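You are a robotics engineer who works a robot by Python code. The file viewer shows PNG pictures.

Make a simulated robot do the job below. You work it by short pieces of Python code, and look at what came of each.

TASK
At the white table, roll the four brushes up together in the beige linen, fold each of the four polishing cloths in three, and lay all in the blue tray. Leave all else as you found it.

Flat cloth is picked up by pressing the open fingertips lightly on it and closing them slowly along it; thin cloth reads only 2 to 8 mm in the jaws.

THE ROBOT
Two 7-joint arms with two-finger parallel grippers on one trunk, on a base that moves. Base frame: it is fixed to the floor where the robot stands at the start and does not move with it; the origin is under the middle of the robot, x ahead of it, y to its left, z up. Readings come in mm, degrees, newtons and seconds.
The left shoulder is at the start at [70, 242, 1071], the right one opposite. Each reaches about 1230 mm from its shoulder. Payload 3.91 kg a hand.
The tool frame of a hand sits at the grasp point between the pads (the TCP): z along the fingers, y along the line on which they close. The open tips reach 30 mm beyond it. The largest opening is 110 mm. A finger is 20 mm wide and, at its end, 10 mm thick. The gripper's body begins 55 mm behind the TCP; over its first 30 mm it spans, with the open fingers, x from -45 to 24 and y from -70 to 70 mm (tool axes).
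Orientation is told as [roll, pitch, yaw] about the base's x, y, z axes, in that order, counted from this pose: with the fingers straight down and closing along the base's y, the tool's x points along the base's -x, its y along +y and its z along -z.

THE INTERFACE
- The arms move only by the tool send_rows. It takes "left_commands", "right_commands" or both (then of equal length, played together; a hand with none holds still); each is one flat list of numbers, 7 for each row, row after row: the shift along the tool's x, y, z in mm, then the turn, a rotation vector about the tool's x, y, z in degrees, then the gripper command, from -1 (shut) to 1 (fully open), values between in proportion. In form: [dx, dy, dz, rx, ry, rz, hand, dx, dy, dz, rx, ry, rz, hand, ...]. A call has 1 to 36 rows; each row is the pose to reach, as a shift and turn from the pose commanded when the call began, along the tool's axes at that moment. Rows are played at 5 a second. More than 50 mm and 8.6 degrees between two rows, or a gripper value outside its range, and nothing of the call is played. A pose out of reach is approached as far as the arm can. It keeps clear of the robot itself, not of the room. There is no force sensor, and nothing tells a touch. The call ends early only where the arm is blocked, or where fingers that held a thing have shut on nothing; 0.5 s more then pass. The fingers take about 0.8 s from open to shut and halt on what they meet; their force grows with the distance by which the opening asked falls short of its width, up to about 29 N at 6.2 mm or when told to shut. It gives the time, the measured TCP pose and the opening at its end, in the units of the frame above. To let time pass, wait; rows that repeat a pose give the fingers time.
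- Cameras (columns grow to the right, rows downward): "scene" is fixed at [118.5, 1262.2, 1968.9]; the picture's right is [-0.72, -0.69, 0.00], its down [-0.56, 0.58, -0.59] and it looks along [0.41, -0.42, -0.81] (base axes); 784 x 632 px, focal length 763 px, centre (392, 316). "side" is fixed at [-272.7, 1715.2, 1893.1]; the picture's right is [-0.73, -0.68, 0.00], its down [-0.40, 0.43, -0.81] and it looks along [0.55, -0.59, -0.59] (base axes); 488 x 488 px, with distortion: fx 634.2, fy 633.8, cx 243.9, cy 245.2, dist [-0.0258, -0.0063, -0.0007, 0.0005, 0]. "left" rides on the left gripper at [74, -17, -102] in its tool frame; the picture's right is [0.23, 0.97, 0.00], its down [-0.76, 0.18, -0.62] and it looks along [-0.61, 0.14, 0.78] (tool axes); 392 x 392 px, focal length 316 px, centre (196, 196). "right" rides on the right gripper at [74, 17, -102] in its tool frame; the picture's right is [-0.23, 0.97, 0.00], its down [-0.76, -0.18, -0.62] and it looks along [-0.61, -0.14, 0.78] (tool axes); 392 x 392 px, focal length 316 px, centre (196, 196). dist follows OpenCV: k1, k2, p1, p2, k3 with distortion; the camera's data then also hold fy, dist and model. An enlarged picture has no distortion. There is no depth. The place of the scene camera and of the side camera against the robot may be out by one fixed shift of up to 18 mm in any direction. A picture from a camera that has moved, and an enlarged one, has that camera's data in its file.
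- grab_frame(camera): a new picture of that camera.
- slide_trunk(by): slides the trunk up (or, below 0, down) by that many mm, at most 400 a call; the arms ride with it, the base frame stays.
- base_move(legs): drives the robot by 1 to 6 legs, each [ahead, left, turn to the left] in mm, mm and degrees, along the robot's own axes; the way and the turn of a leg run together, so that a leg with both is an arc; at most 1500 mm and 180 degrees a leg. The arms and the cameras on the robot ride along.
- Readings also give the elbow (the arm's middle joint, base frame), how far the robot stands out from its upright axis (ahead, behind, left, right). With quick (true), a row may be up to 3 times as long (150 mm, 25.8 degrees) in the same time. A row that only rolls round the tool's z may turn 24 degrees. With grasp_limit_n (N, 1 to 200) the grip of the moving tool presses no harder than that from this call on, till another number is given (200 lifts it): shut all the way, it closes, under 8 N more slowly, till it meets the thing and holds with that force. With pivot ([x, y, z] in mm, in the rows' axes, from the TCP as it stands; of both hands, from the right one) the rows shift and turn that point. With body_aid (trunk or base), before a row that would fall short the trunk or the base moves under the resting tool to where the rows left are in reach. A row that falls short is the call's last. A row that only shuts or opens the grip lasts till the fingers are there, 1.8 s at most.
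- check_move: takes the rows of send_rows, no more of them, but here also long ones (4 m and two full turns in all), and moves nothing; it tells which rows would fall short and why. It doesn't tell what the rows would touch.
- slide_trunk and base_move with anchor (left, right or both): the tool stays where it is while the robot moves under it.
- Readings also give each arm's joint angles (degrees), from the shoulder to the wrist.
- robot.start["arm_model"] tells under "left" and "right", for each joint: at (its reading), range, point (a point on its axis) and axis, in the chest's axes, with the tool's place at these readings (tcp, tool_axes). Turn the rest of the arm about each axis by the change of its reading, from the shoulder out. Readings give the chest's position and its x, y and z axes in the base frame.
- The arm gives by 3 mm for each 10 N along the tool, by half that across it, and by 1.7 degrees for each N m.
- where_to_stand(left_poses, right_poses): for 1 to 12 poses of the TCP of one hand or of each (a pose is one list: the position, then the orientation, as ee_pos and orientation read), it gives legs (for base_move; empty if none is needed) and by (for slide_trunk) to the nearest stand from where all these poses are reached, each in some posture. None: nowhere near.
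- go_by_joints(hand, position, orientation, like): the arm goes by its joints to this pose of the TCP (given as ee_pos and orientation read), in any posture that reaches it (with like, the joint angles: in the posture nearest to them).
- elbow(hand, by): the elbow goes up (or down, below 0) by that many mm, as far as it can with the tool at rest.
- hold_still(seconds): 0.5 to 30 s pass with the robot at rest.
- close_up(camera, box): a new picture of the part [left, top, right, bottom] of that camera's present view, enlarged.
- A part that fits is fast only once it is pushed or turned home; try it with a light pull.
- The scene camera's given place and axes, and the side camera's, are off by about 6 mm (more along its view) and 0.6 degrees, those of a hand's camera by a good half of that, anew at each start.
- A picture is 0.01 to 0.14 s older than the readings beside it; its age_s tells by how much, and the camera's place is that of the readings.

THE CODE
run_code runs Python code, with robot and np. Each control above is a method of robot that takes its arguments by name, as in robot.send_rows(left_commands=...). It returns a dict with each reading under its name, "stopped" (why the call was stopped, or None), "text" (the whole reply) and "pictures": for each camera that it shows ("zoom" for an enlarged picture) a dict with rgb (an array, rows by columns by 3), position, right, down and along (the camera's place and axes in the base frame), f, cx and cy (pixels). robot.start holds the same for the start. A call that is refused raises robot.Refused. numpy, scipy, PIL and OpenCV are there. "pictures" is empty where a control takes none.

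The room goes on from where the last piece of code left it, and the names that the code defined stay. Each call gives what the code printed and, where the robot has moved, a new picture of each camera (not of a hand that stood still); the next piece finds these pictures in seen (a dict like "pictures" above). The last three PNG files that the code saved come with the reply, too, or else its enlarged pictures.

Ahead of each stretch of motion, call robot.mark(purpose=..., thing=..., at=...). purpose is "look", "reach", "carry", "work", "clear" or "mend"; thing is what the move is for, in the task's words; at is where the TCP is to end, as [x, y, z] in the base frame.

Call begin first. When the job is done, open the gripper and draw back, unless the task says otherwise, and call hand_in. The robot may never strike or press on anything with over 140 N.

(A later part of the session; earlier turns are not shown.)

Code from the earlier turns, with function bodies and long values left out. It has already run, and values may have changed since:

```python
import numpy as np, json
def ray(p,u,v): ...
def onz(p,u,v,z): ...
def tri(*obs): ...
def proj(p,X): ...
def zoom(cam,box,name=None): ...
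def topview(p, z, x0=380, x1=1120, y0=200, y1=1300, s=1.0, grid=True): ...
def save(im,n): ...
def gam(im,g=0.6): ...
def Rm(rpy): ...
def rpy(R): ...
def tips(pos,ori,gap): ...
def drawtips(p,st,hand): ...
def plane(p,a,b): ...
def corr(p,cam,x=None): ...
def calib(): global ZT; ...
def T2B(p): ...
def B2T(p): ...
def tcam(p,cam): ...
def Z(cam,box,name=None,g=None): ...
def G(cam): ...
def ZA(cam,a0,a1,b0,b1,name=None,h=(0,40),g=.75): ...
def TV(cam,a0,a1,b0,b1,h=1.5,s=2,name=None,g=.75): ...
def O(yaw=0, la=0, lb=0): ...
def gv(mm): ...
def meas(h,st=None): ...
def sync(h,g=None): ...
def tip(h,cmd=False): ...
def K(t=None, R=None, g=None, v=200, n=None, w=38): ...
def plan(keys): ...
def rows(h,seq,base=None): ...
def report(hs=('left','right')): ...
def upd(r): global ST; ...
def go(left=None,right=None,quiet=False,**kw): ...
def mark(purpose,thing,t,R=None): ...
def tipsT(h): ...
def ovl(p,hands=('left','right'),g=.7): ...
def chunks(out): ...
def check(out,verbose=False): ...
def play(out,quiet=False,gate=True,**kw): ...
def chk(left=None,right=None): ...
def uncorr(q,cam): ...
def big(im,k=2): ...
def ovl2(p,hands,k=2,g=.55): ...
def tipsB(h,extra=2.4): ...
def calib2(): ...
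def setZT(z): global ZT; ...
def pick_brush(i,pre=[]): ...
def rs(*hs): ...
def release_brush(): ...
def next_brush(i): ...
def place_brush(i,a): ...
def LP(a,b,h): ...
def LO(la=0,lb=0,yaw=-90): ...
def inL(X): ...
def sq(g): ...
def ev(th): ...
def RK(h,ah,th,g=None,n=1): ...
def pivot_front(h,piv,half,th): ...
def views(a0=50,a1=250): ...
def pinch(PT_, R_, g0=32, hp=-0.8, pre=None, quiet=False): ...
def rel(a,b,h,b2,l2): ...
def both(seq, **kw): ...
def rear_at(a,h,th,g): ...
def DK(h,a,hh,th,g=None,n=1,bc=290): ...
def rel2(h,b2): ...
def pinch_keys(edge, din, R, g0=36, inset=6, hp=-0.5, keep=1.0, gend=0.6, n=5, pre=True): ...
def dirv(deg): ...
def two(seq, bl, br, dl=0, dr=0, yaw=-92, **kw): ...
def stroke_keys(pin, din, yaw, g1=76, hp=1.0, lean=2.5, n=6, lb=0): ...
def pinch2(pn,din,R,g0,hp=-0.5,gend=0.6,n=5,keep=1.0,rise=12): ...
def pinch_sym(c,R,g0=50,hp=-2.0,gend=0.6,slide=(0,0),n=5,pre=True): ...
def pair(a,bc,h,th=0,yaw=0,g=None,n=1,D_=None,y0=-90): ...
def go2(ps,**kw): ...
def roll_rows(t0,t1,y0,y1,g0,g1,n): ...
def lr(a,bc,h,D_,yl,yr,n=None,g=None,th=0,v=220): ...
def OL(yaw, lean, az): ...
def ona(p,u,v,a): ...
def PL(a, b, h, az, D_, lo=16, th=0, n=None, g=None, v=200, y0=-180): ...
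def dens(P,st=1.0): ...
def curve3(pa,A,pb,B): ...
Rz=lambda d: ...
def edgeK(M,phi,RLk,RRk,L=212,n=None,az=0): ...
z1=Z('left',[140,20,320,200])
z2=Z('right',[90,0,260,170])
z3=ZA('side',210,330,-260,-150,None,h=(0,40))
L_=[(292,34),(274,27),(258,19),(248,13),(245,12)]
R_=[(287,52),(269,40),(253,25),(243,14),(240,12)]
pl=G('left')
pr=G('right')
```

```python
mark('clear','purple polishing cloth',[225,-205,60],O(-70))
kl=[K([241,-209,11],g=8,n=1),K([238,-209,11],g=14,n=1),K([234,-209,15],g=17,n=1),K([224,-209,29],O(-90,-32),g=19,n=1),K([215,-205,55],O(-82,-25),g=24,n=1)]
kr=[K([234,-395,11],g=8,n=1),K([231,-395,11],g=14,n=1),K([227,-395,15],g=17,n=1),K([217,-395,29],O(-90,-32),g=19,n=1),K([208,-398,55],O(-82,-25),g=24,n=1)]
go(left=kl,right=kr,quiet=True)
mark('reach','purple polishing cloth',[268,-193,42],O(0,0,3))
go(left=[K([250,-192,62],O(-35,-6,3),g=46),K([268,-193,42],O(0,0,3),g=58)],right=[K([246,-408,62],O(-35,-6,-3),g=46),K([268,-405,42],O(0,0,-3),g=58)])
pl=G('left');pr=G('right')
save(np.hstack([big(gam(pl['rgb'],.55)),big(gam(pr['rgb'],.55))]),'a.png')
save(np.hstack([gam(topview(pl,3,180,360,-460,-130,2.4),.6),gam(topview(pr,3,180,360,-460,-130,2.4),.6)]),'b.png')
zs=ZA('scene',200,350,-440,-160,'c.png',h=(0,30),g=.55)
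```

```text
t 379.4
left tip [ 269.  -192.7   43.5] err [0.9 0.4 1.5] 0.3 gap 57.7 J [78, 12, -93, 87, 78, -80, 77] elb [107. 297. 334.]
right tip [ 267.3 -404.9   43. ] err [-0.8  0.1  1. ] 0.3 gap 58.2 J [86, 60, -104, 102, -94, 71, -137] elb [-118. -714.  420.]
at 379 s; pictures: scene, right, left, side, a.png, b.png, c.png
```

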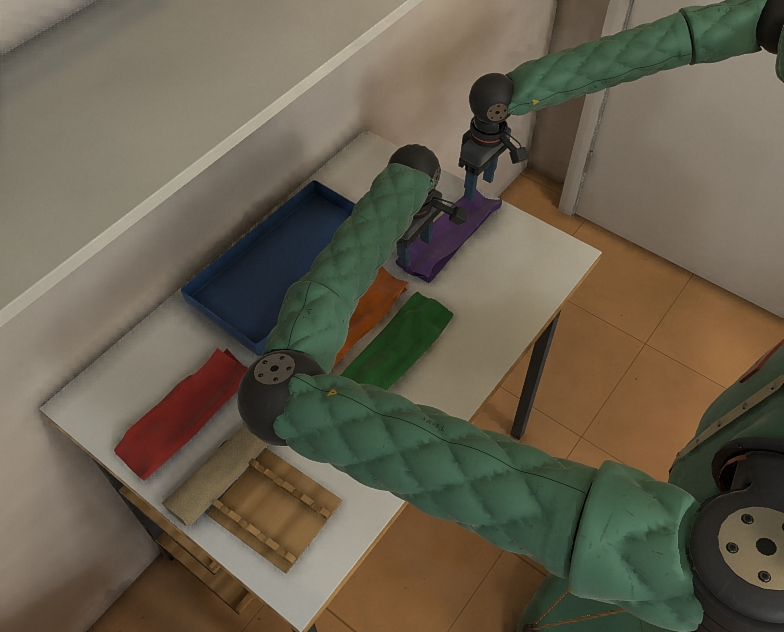

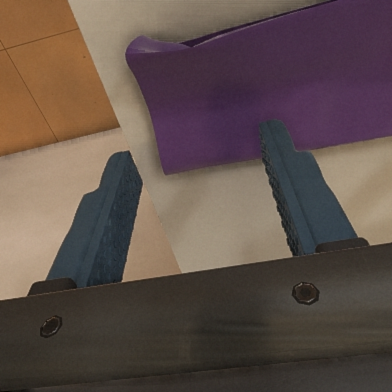

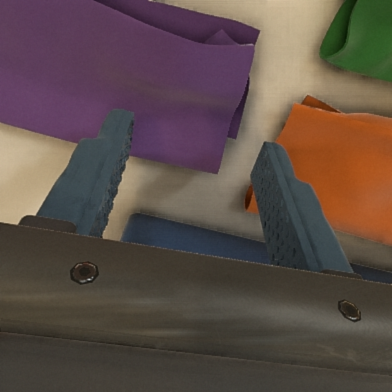

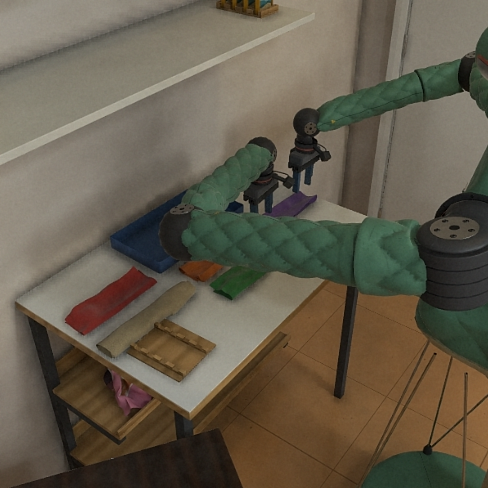

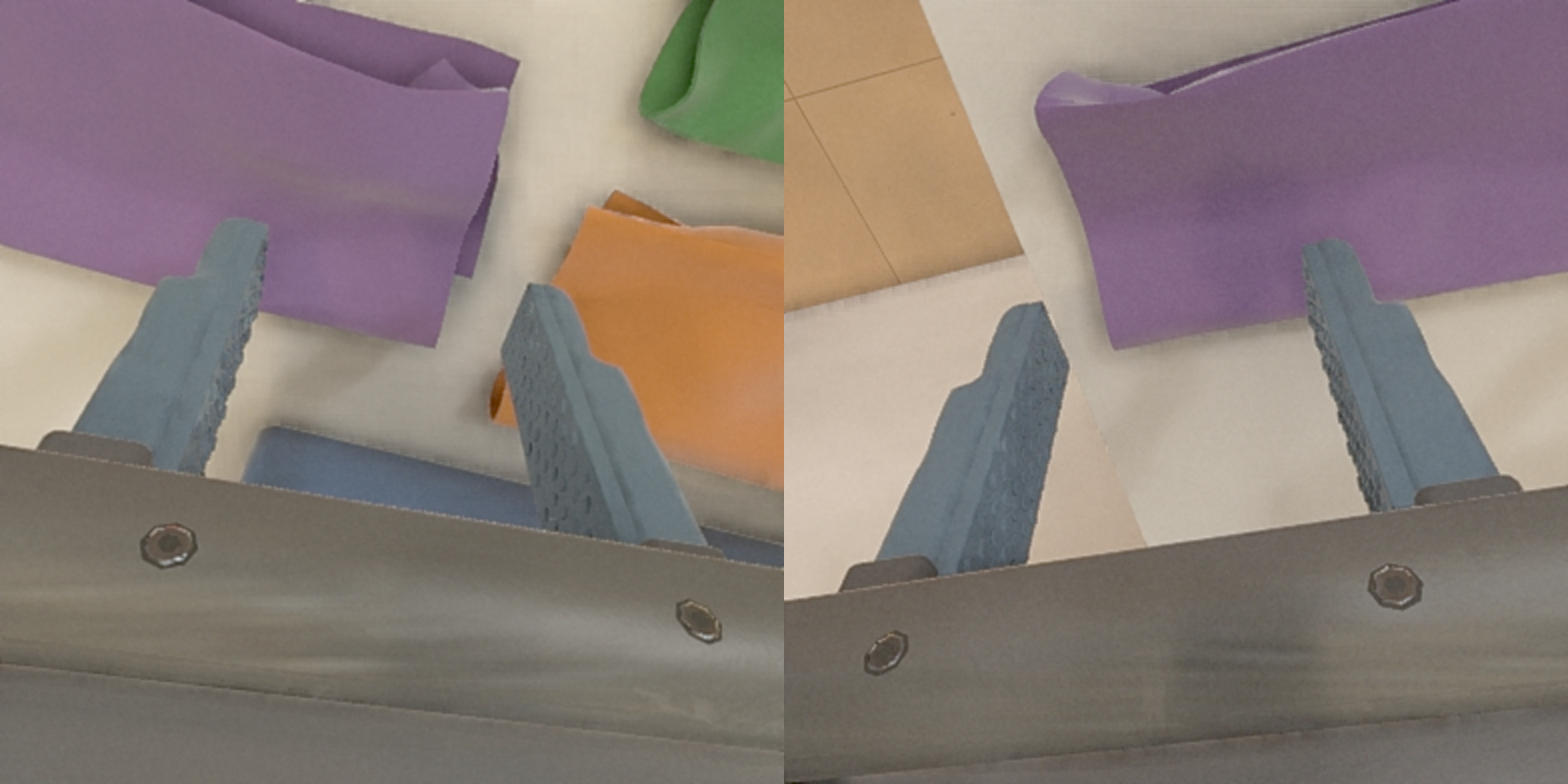

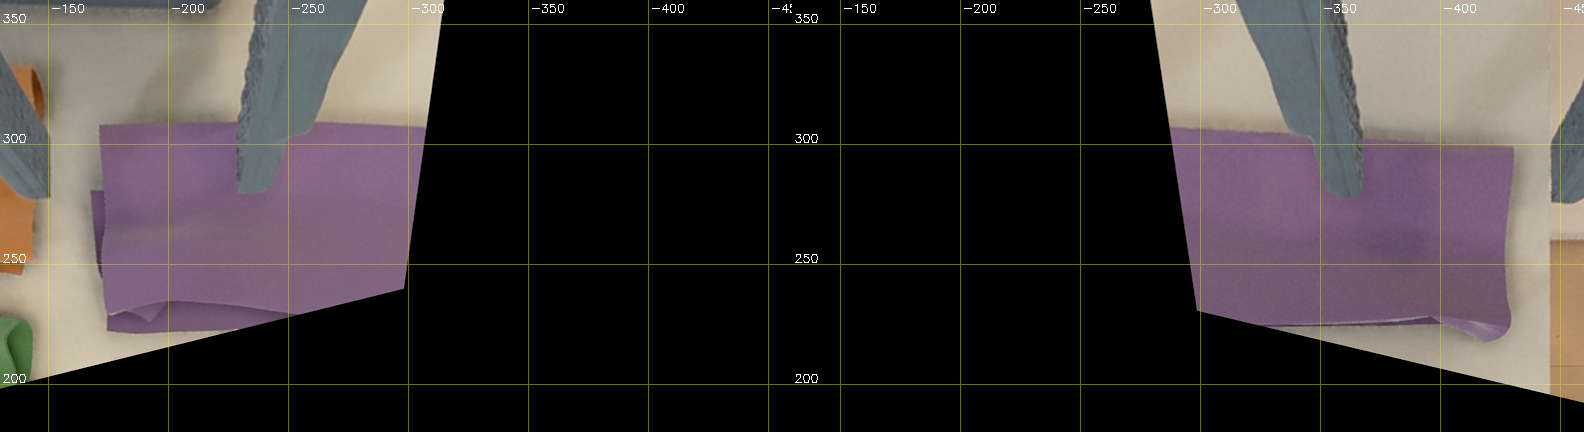

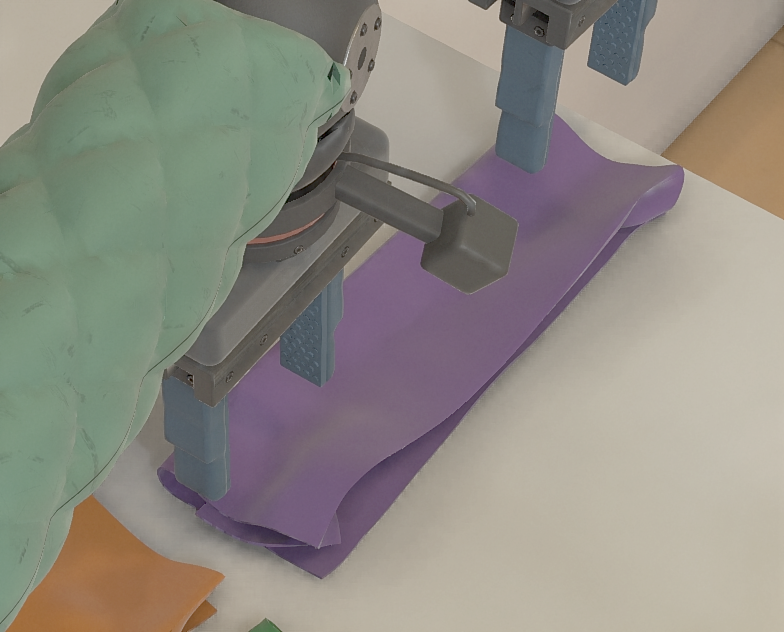

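```python
def end_keys(a,b_in,sg,g0=62,dl=4.0,hp=-1.8,yaw=0,tmax=6,n=7,h0=0):
    # sg=+1: the strip's end lies toward +b. b_in: face of the inner (pinning) finger
    Rw=Rz(yaw);out=Rw@np.array([0,sg,0.])
    def pose(g,dh=0):
        t=min(tmax,np.degrees(np.arcsin(min(1,dl/(g+7)))));tr=np.radians(t)
        hin=h0+max(hp+(g+7)*np.sin(tr),hp+dl*0.75)+dh
        return np.array([a,b_in,hin])+g/2*(out*np.cos(tr)-np.array([0,0,np.sin(tr)])),Rw@O(0,0,sg*t)
    ks=[K(*pose(g0,20),g=g0,v=150),K(*pose(g0,6),n=1),K(*pose(g0),n=1),K(n=1)]
    for g in np.linspace(g0,9,n+1)[1:]: ks.append(K(*pose(g),g=g,n=1))
    ks+=[K(*pose(5,1.0),g=0.6,n=1),K(n=2)]
    return ks
mark('reach','purple polishing cloth',[262,-223,2],O(0,0,5))
go(left=end_keys(262,-226,1),right=end_keys(260,-369,-1))
zl=Z('left',[80,0,330,250]);zr=Z('right',[60,0,310,250])
save(np.hstack([big(gam(zl['rgb'],.55)),big(gam(zr['rgb'],.55))]),'a.png')
zs=ZA('scene',200,350,-440,-160,'c.png',h=(0,30),g=.55)
```

```text
t 382.6
left tip [ 262.7 -223.6    2.9] err [ 0.6 -0.1  0.9] 0.2 gap 10.1 J [75, 9, -94, 85, 76, -76, 77] elb [103. 275. 306.]
right tip [ 259.5 -371.6    2.5] err [-0.4 -0.1  0.5] 0.1 gap 9.5 J [82, 58, -104, 102, -95, 67, -135] elb [-104. -704.  398.]
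at 383 s; pictures: scene, right, left, side, a.png, c.png
```

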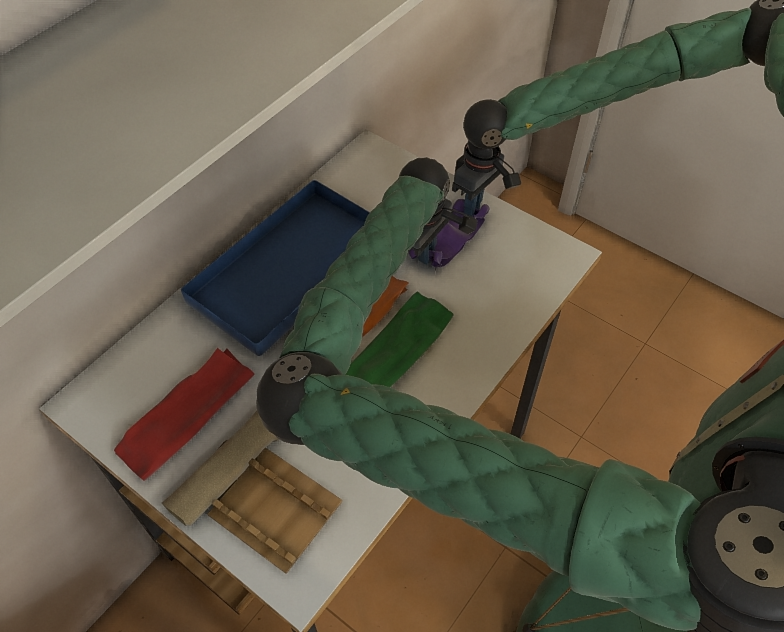

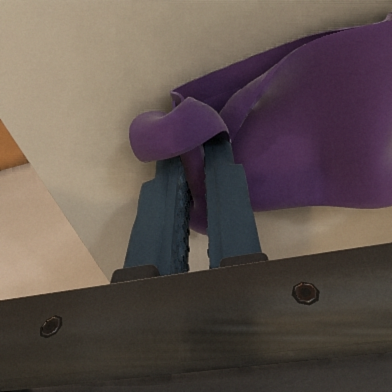

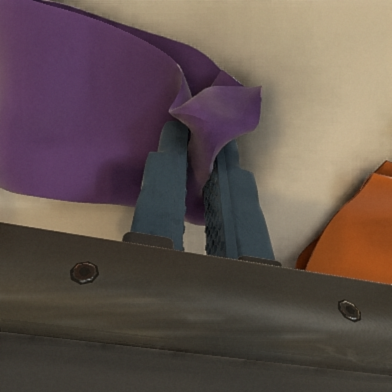

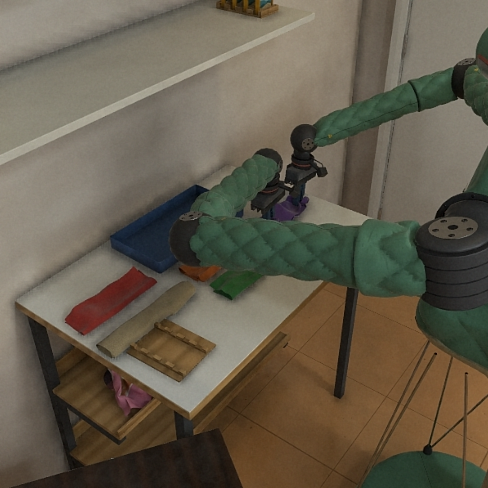

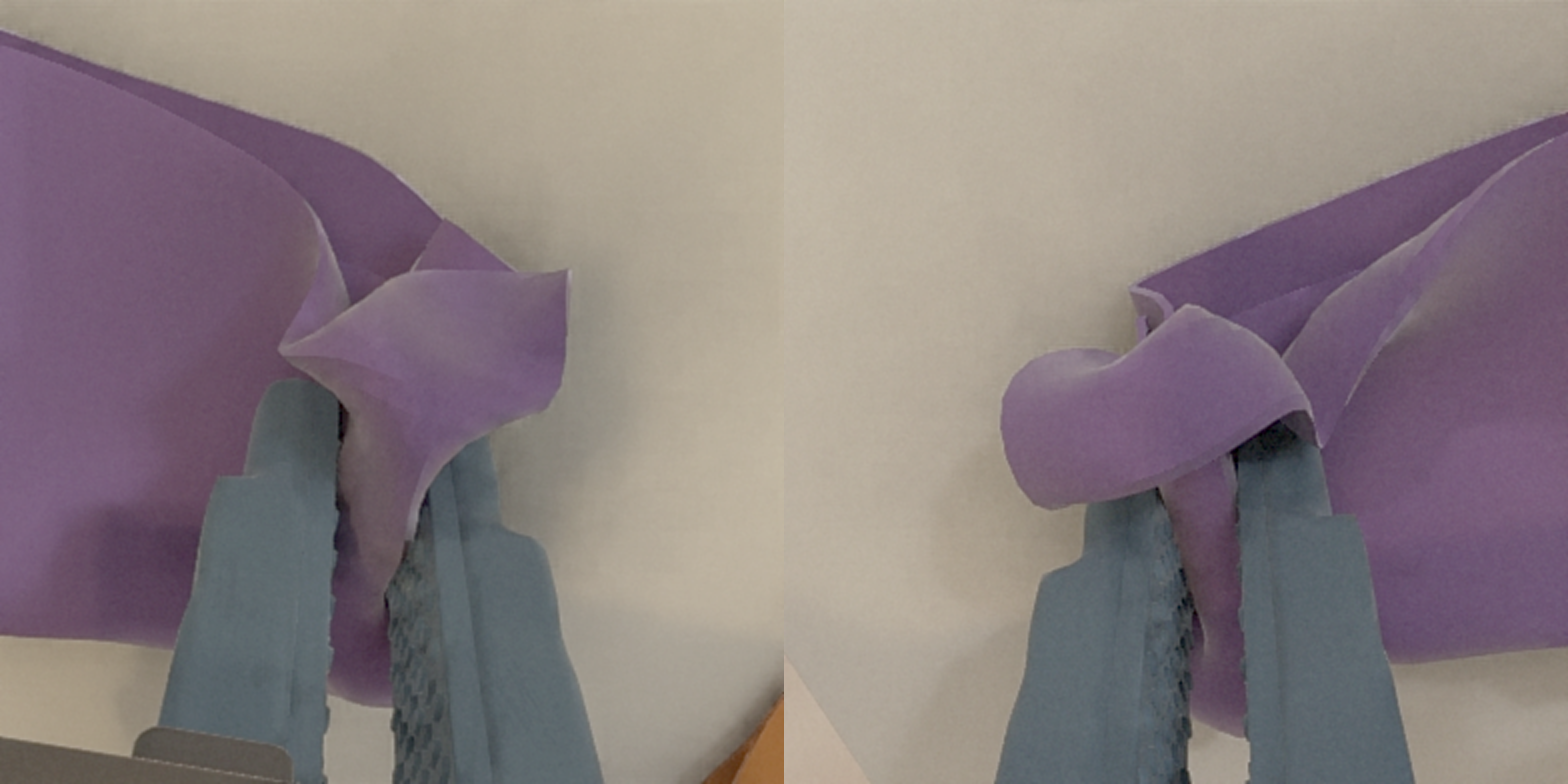

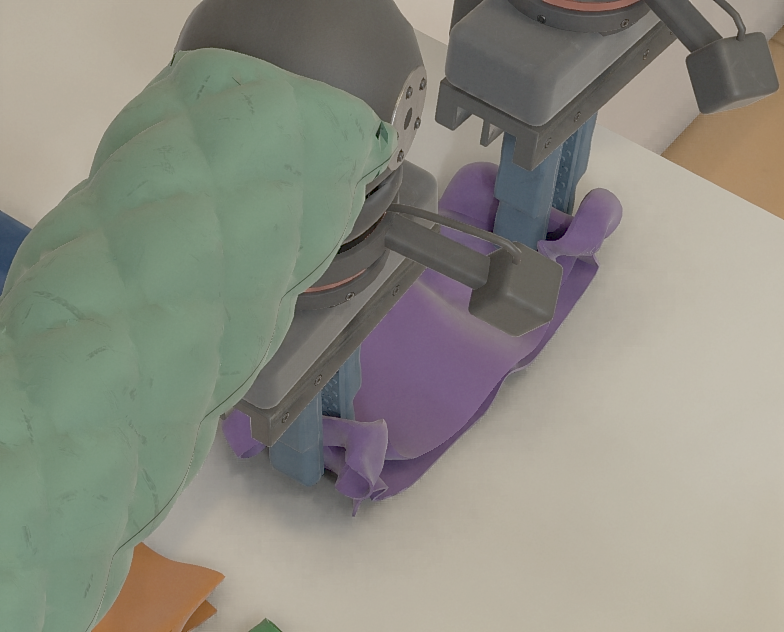

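```python
t1=ZA('scene',500,570,90,160,'a.png',h=(0,48),g=.55)
t2=ZA('side',500,570,90,160,None,h=(0,48));save(gam(t2['rgb'],.55),'b.png')
t3=ZA('scene',500,570,-240,-170,'c.png',h=(0,48),g=.55)
```

```text
at 383 s; pictures: a.png, b.png, c.png
```

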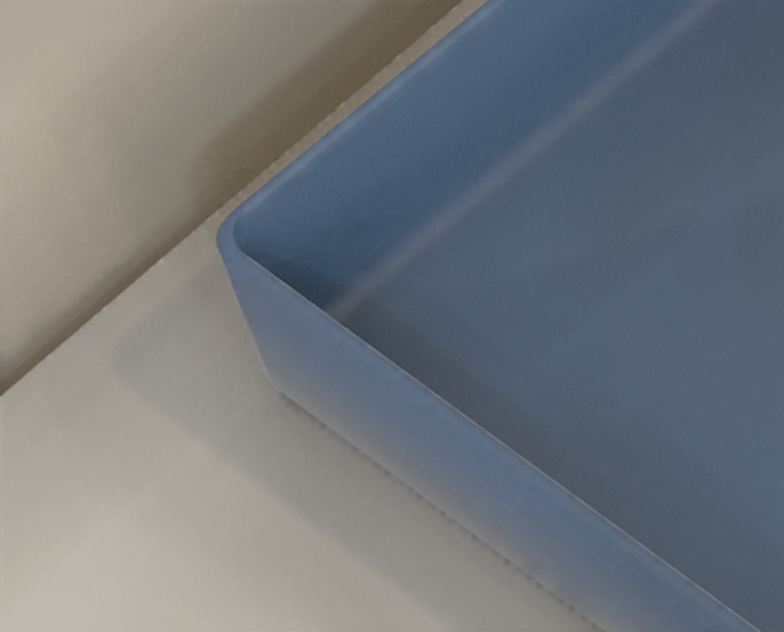

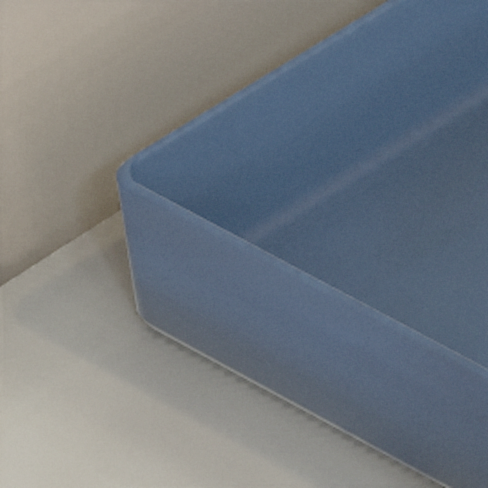

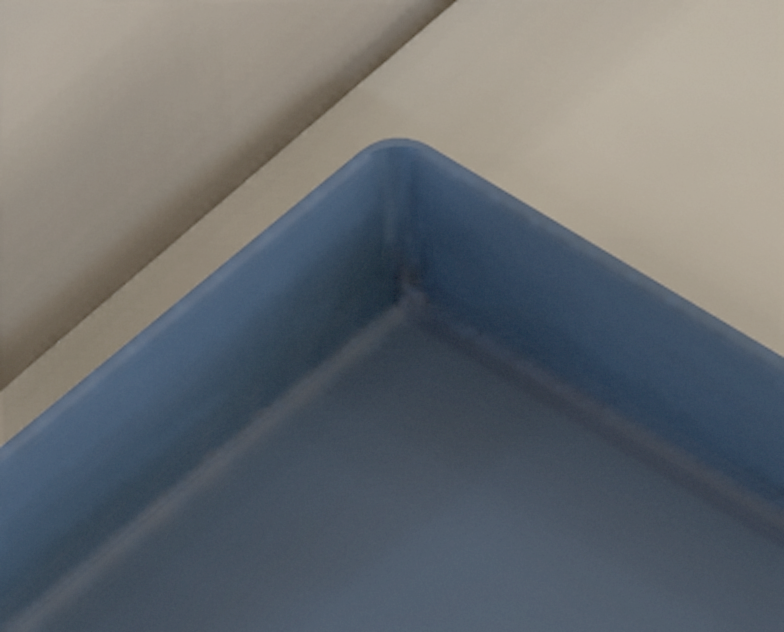

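```python
print('rim outer',tri((t1,217,238),(t2,116,177)),'rim inner',tri((t1,234,238),(t2,131,172)),'foot',tri((t1,273,385),(t2,141,318)))
for h in (2,4,6): print(h,onz(t3,410,302,h).round(0),onz(t1,335,315,h).round(0),onz(t1,700,15,h).round(0),onz(t2,255,238,h).round(0))
for h in (43,45,47): print(h,onz(t3,397,147,h).round(0),onz(t3,397,139,h).round(0))
```

```text
rim outer (array([560.8, 138.3,  38.6]), [0.1, 0.1]) rim inner (array([556.3, 137.7,  41.5]), [0.2, 0.2]) foot (array([555.2, 141.4,   5.1]), [0.3, 0.3])
2 [ 552. -224.    2.] [560. 123.   2.] [557.  37.   2.] [560. 103.   2.]
4 [ 550. -223.    4.] [558. 124.   4.] [555.  38.   4.] [558. 105.   4.]
6 [ 549. -222.    6.] [557. 125.   6.] [554.  39.   6.] [556. 107.   6.]
43 [ 547. -221.   43.] [ 548. -223.   43.]
45 [ 546. -220.   45.] [ 547. -221.   45.]
47 [ 544. -218.   47.] [ 546. -220.   47.]
at 383 s; pictures: none, as the robot has not moved
```

```python
def CP(a,bc,h,D_,yaw=0,lo=6,n=None,g=None,v=200):
    d=Rz(yaw)@np.array([0,D_/2,0.])
    return K(np.array([a,bc,h])+d,Rz(yaw)@O(0,0,lo),g=g,n=n,v=v),K(np.array([a,bc,h])-d,Rz(yaw)@O(0,0,-lo),g=g,n=n,v=v)
mark('carry','purple polishing cloth',[501,36,10],O(0,0,6))
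go2([CP(261,-297.5,16,152,-.8,n=2),CP(266,-293,50,156,-.8,n=2),CP(300,-255,88,157,-.8,n=2),CP(400,-140,92,157,-.8,n=4),CP(465,-55,76,157,-.8,n=3),CP(480,-42,52,157,-.8,n=2)])
pl=G('left');pr=G('right')
save(np.hstack([big(gam(pl['rgb'],.55)),big(gam(pr['rgb'],.55))]),'a.png')
zs=ZA('scene',400,560,-200,120,'c.png',h=(0,60),g=.55)
```

```text
t 386.8
left tip [481.8  37.2  52.1] err [0.7 0.7 0.1] 0.3 gap 10.1 J [79, 21, -89, 66, 86, -78, 44] elb [ 90. 383. 350.]
right tip [ 479.2 -121.4   51.7] err [ 0.2 -0.9 -0.3] 0.3 gap 9.5 J [85, 25, -100, 68, -86, 72, -136] elb [  88. -455.  394.]
at 387 s; pictures: scene, right, left, side, a.png, c.png
```

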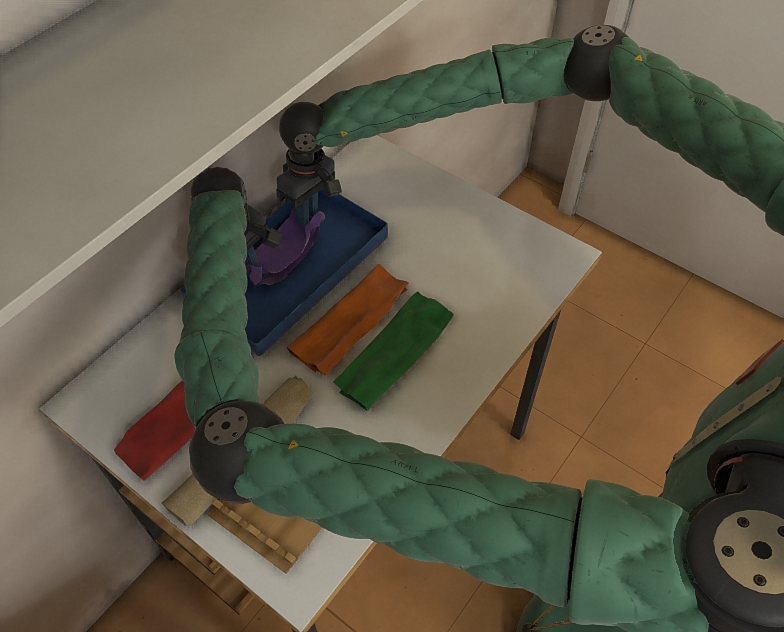

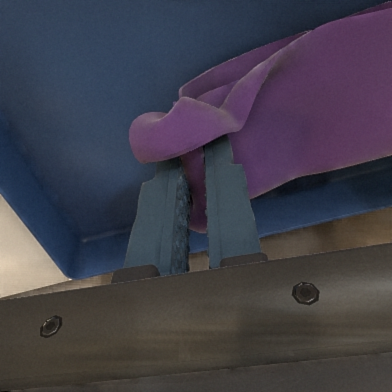

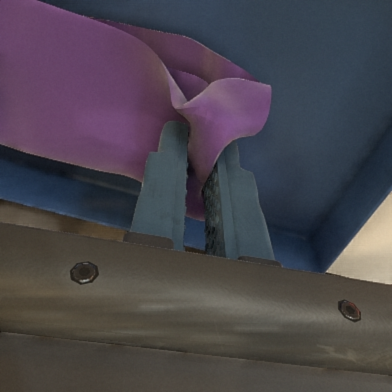

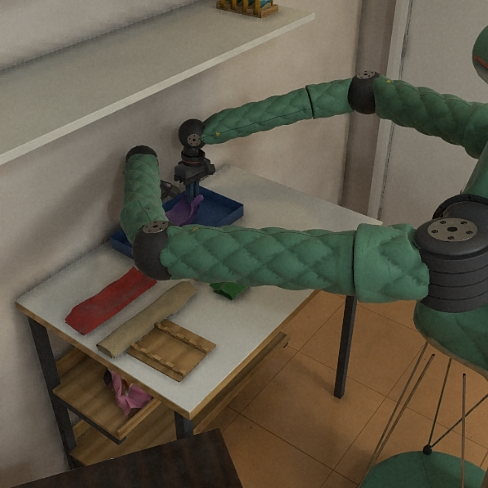

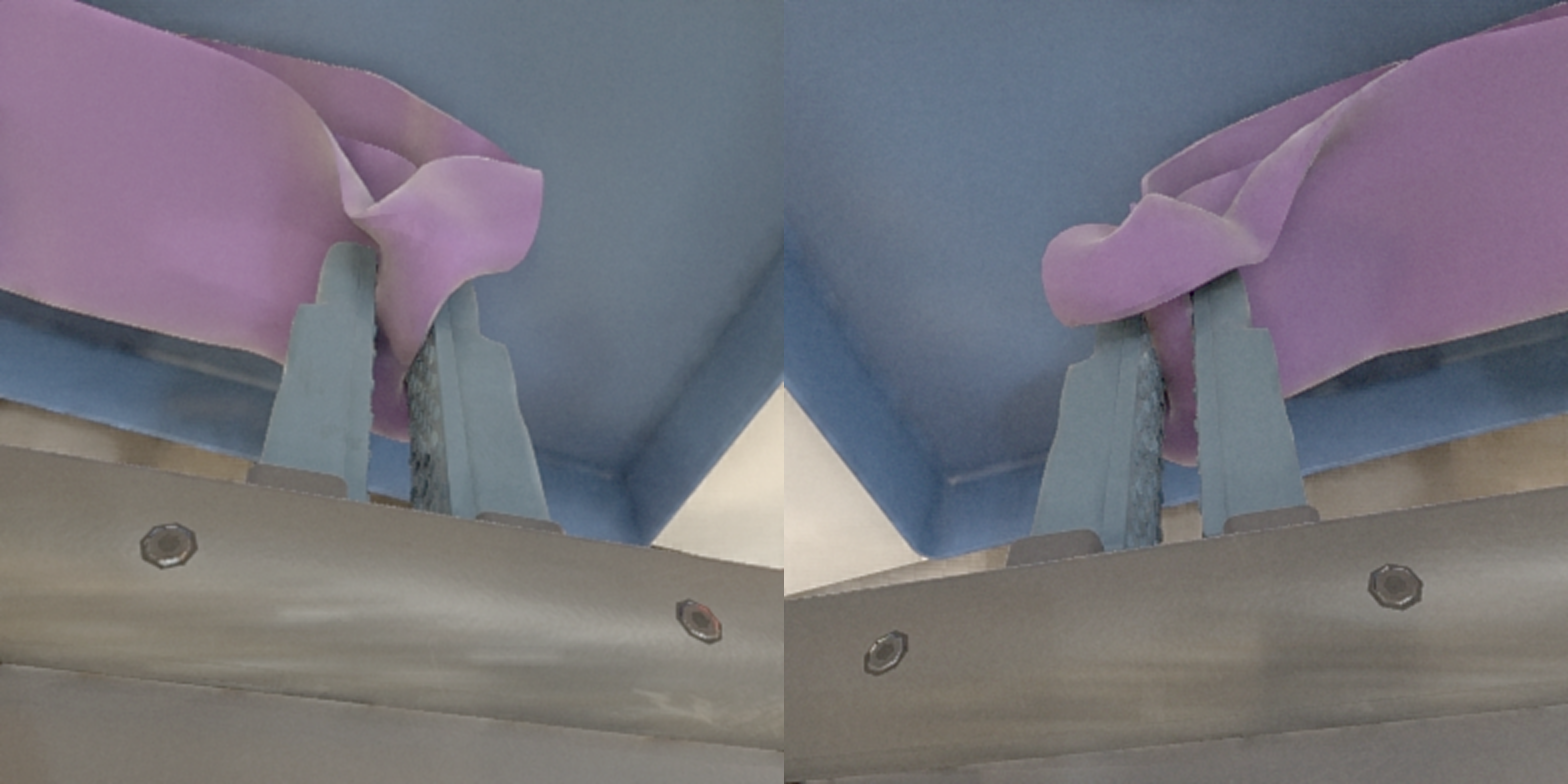

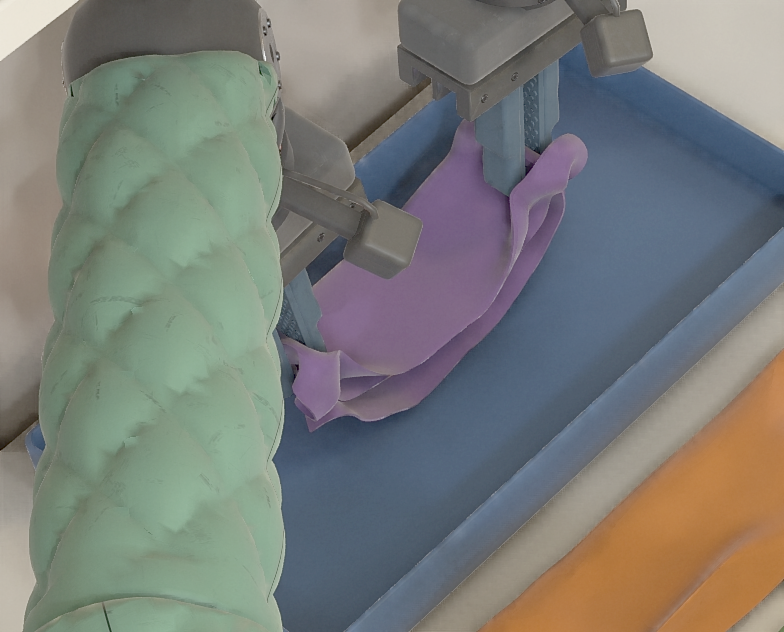

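```python
ps=[CP(490,-42,32,159,-1,n=1),CP(497,-42,17,160,-1,n=1),CP(500,-42,10,161,-1,n=1),CP(501,-42,8,161,-1,lo=4,n=1)]
go2(ps)
mark('clear','purple polishing cloth',[480,70,70],O(0,0,3))
ps=[CP(501,-42,8+0.02*g,152+g,-1,lo=2,g=g,n=1) for g in (20,34,48,62)]+[CP(501,-42,16,218,-1,lo=2,g=64,n=1),CP(492,-42,45,220,-1,lo=2,g=64,n=1),CP(470,-42,75,220,-1,lo=2,g=64,n=1)]
go2(ps)
pl=G('left');pr=G('right')
save(np.hstack([big(gam(pl['rgb'],.55)),big(gam(pr['rgb'],.55))]),'a.png')
save(np.hstack([gam(topview(pl,8,420,580,-220,140,2.2),.6),gam(topview(pr,8,420,580,-220,140,2.2),.6)]),'b.png')
zs=ZA('scene',400,560,-200,120,'c.png',h=(0,60),g=.55)
```

```text
t 388.0
left tip [503.4  38.6   8.8] err [1.  0.2 0.8] 0.2 gap 10.1 J [77, 17, -90, 58, 84, -77, 40] elb [ 96. 350. 328.]
right tip [ 499.6 -123.6    8.3] err [-0.  -1.1  0.3] 0.1 gap 9.5 J [82, 21, -100, 61, -87, 72, -139] elb [  95. -425.  370.]
t 390.5
left tip [472.2  68.2  76.4] err [0.2 0.1 1.4] 0.2 gap 65.0 J [81, 23, -90, 69, 84, -82, 45] elb [ 87. 405. 368.]
right tip [ 467.5 -152.6   75.6] err [-0.6 -0.6  0.6] 0.1 gap 65.0 J [87, 27, -100, 72, -88, 76, -135] elb [  81. -476.  412.]
at 391 s; pictures: scene, right, left, side, a.png, b.png, c.png
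```

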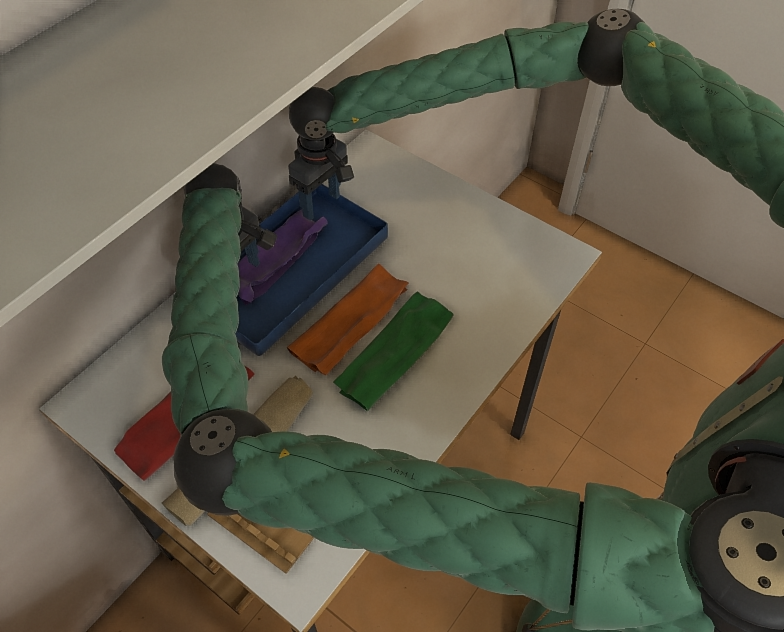

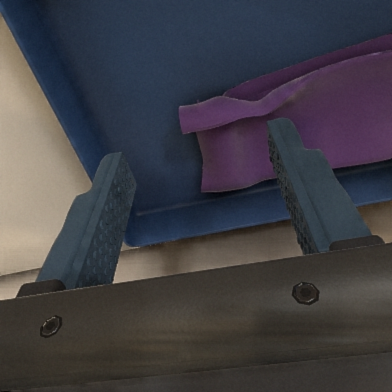

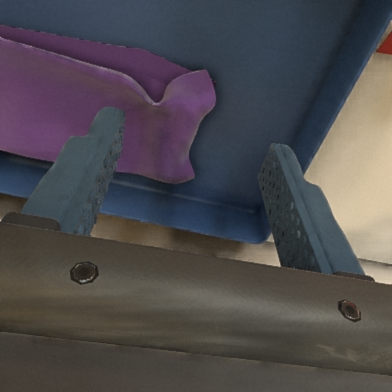

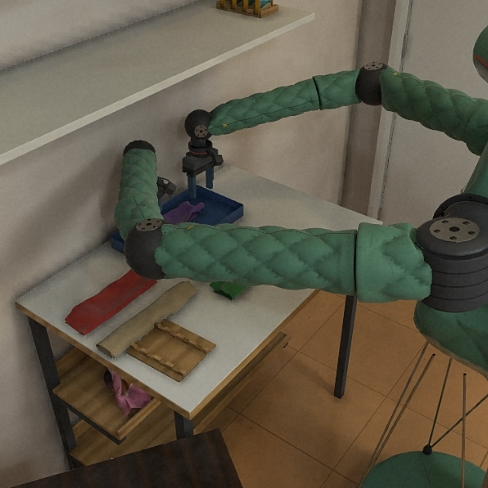

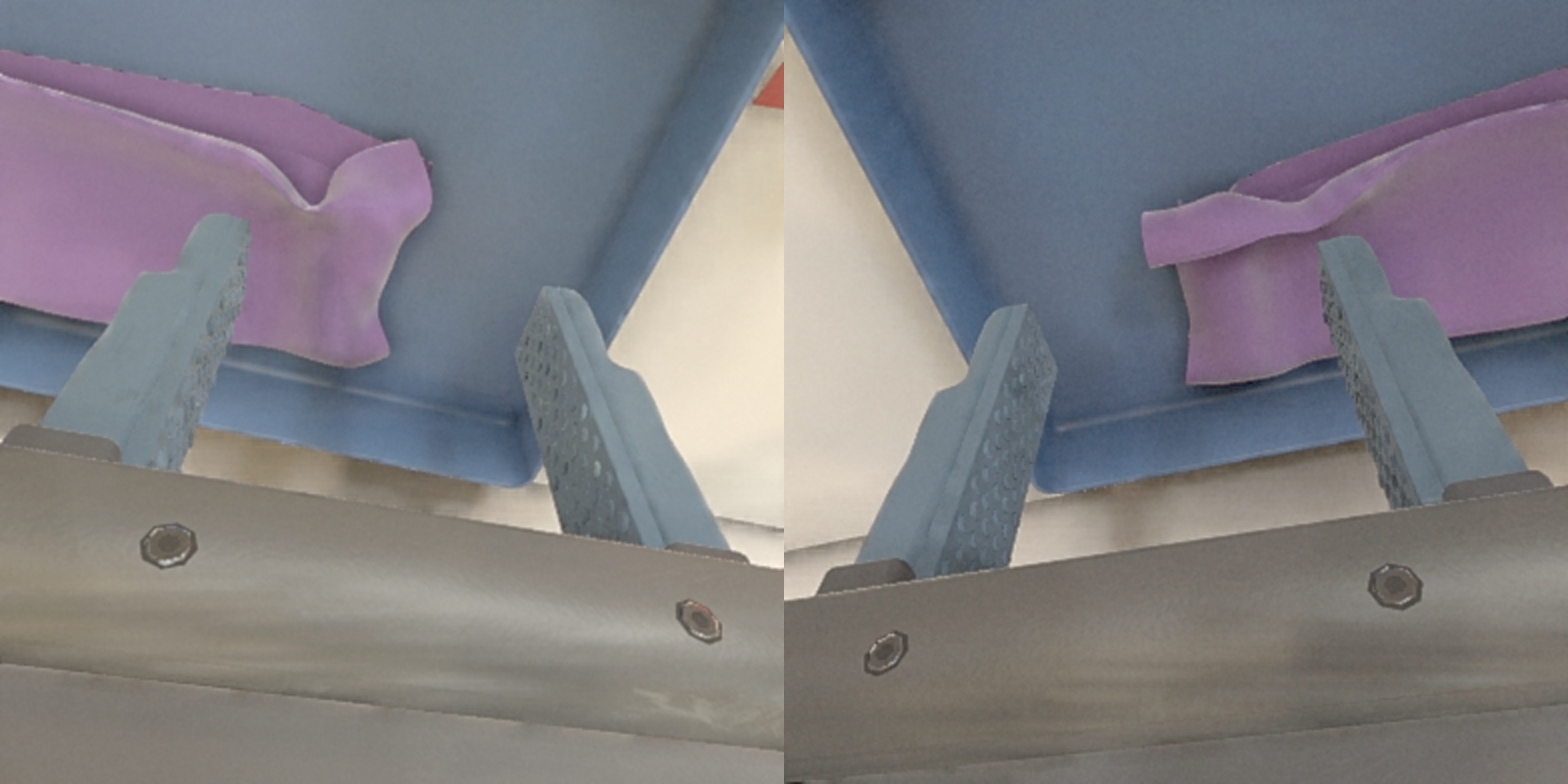

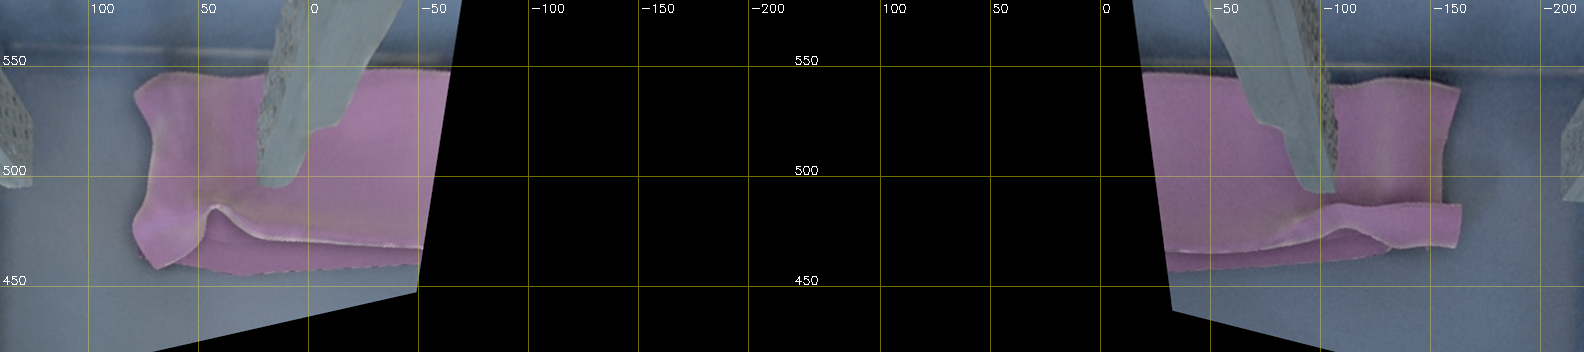

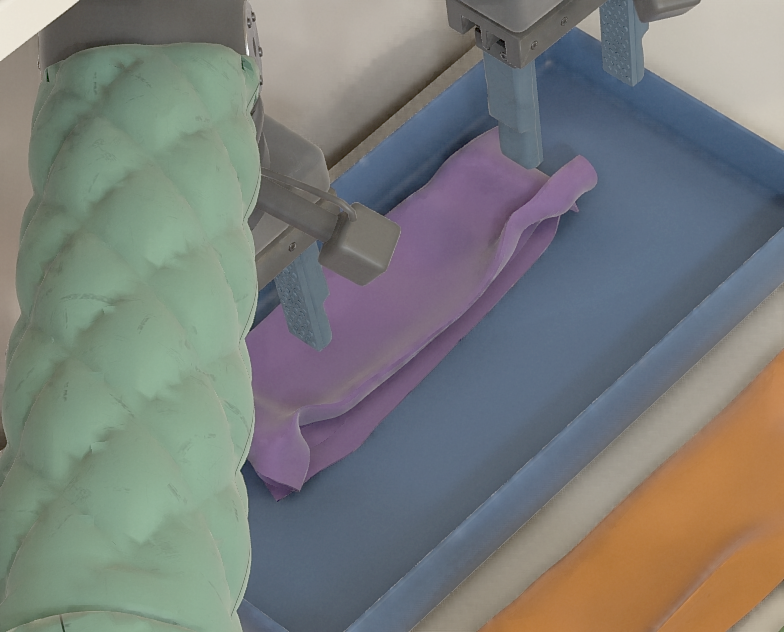

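```python
zl=Z('left',[100,45,240,185]);zr=Z('right',[160,70,300,210])
save(np.hstack([big(gam(zl['rgb'],.55)),big(gam(zr['rgb'],.55))]),'a.png')
z1=ZA('scene',450,550,-175,-90,'b.png',h=(0,30),g=.5)
z2=ZA('side',450,550,-175,-90,None,h=(0,30));save(big(gam(z2['rgb'],.5)),'c.png')
```

```text
at 391 s; pictures: a.png, b.png, c.png
```

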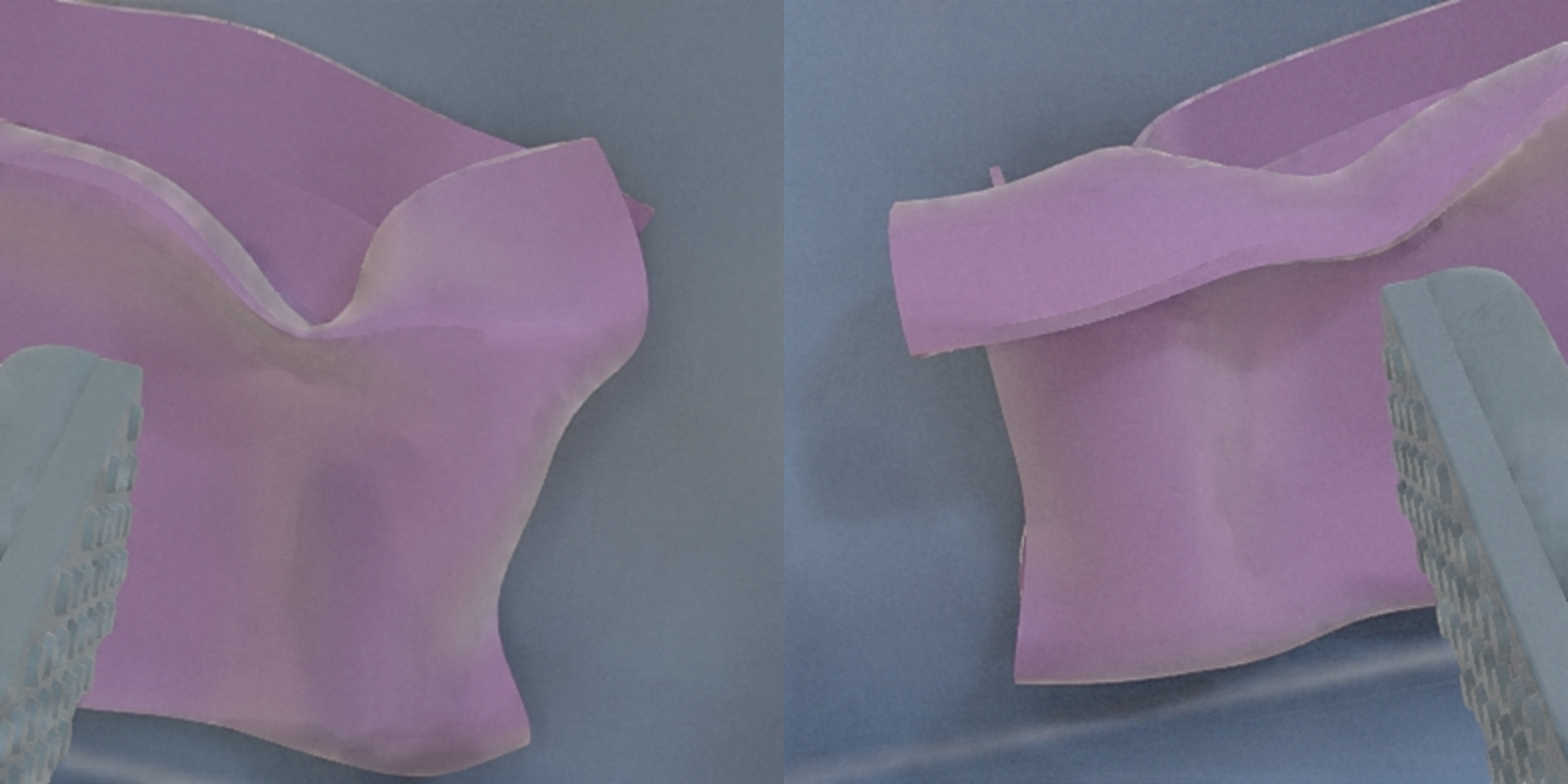

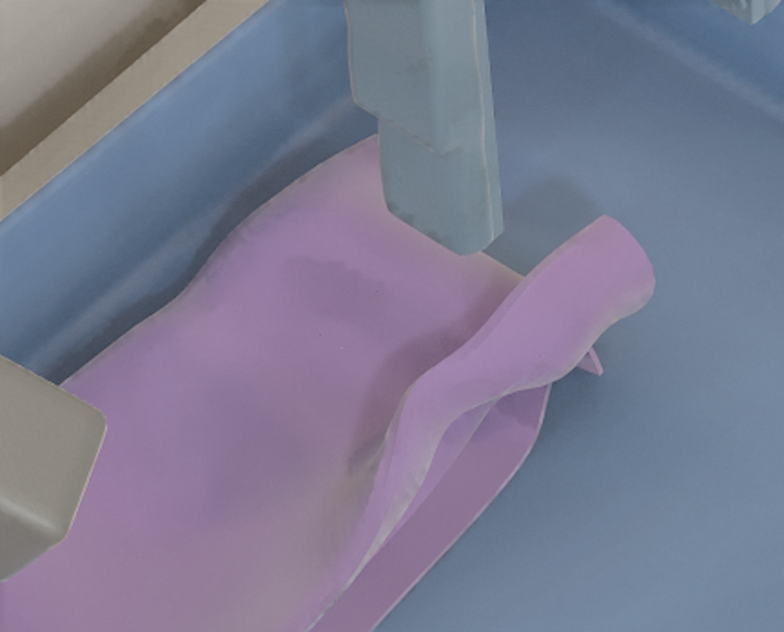

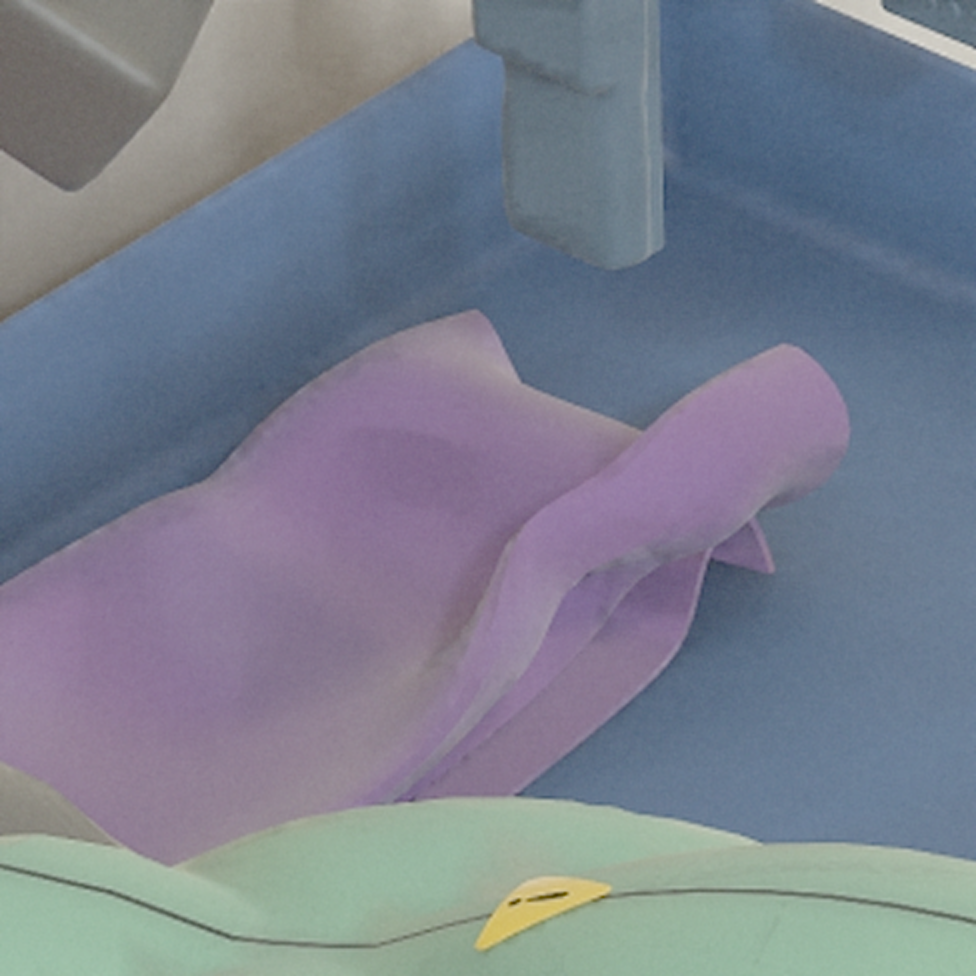

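```python
mark('work','purple polishing cloth',[474,75,10],O(0,0,2))
ps=[CP(503,-42,48,156,-1,lo=2,g=36,n=2),CP(506,-42,24,152,-1,lo=2,n=1),CP(505,-42,14,152,-1,lo=2,n=1),CP(490,-42,13.5,153,-1,lo=2,n=1),CP(477,-42,13,156,-1,lo=2,n=1),CP(475,-42,9.5,162,-1,lo=1.5,n=1),
    CP(475,-42,9,200,-1,lo=1,n=2),CP(475,-42,9,250,-1,lo=1,n=2),CP(475,-42,11,270,-1,lo=1,n=1),CP(470,-42,45,266,-1,lo=1,n=1),CP(455,-42,75,240,-1,lo=2,g=50,n=1)]
go2(ps)
pl=G('left');pr=G('right')
save(np.hstack([big(gam(pl['rgb'],.55)),big(gam(pr['rgb'],.55))]),'a.png')
save(np.hstack([gam(topview(pl,8,420,580,-220,140,2.2),.6),gam(topview(pr,8,420,580,-220,140,2.2),.6)]),'b.png')
zs=ZA('scene',400,560,-200,120,'c.png',h=(0,60),g=.55)
```

```text
t 394.3
left tip [457.1  78.1  76.2] err [-0.1  0.2  1.2] 0.3 gap 50.1 J [81, 26, -90, 73, 84, -82, 46] elb [ 79. 425. 366.]
right tip [ 452.5 -162.6   75.7] err [-0.6 -0.6  0.7] 0.3 gap 50.1 J [87, 29, -101, 75, -89, 75, -133] elb [  73. -495.  416.]
at 394 s; pictures: scene, right, left, side, a.png, b.png, c.png
```

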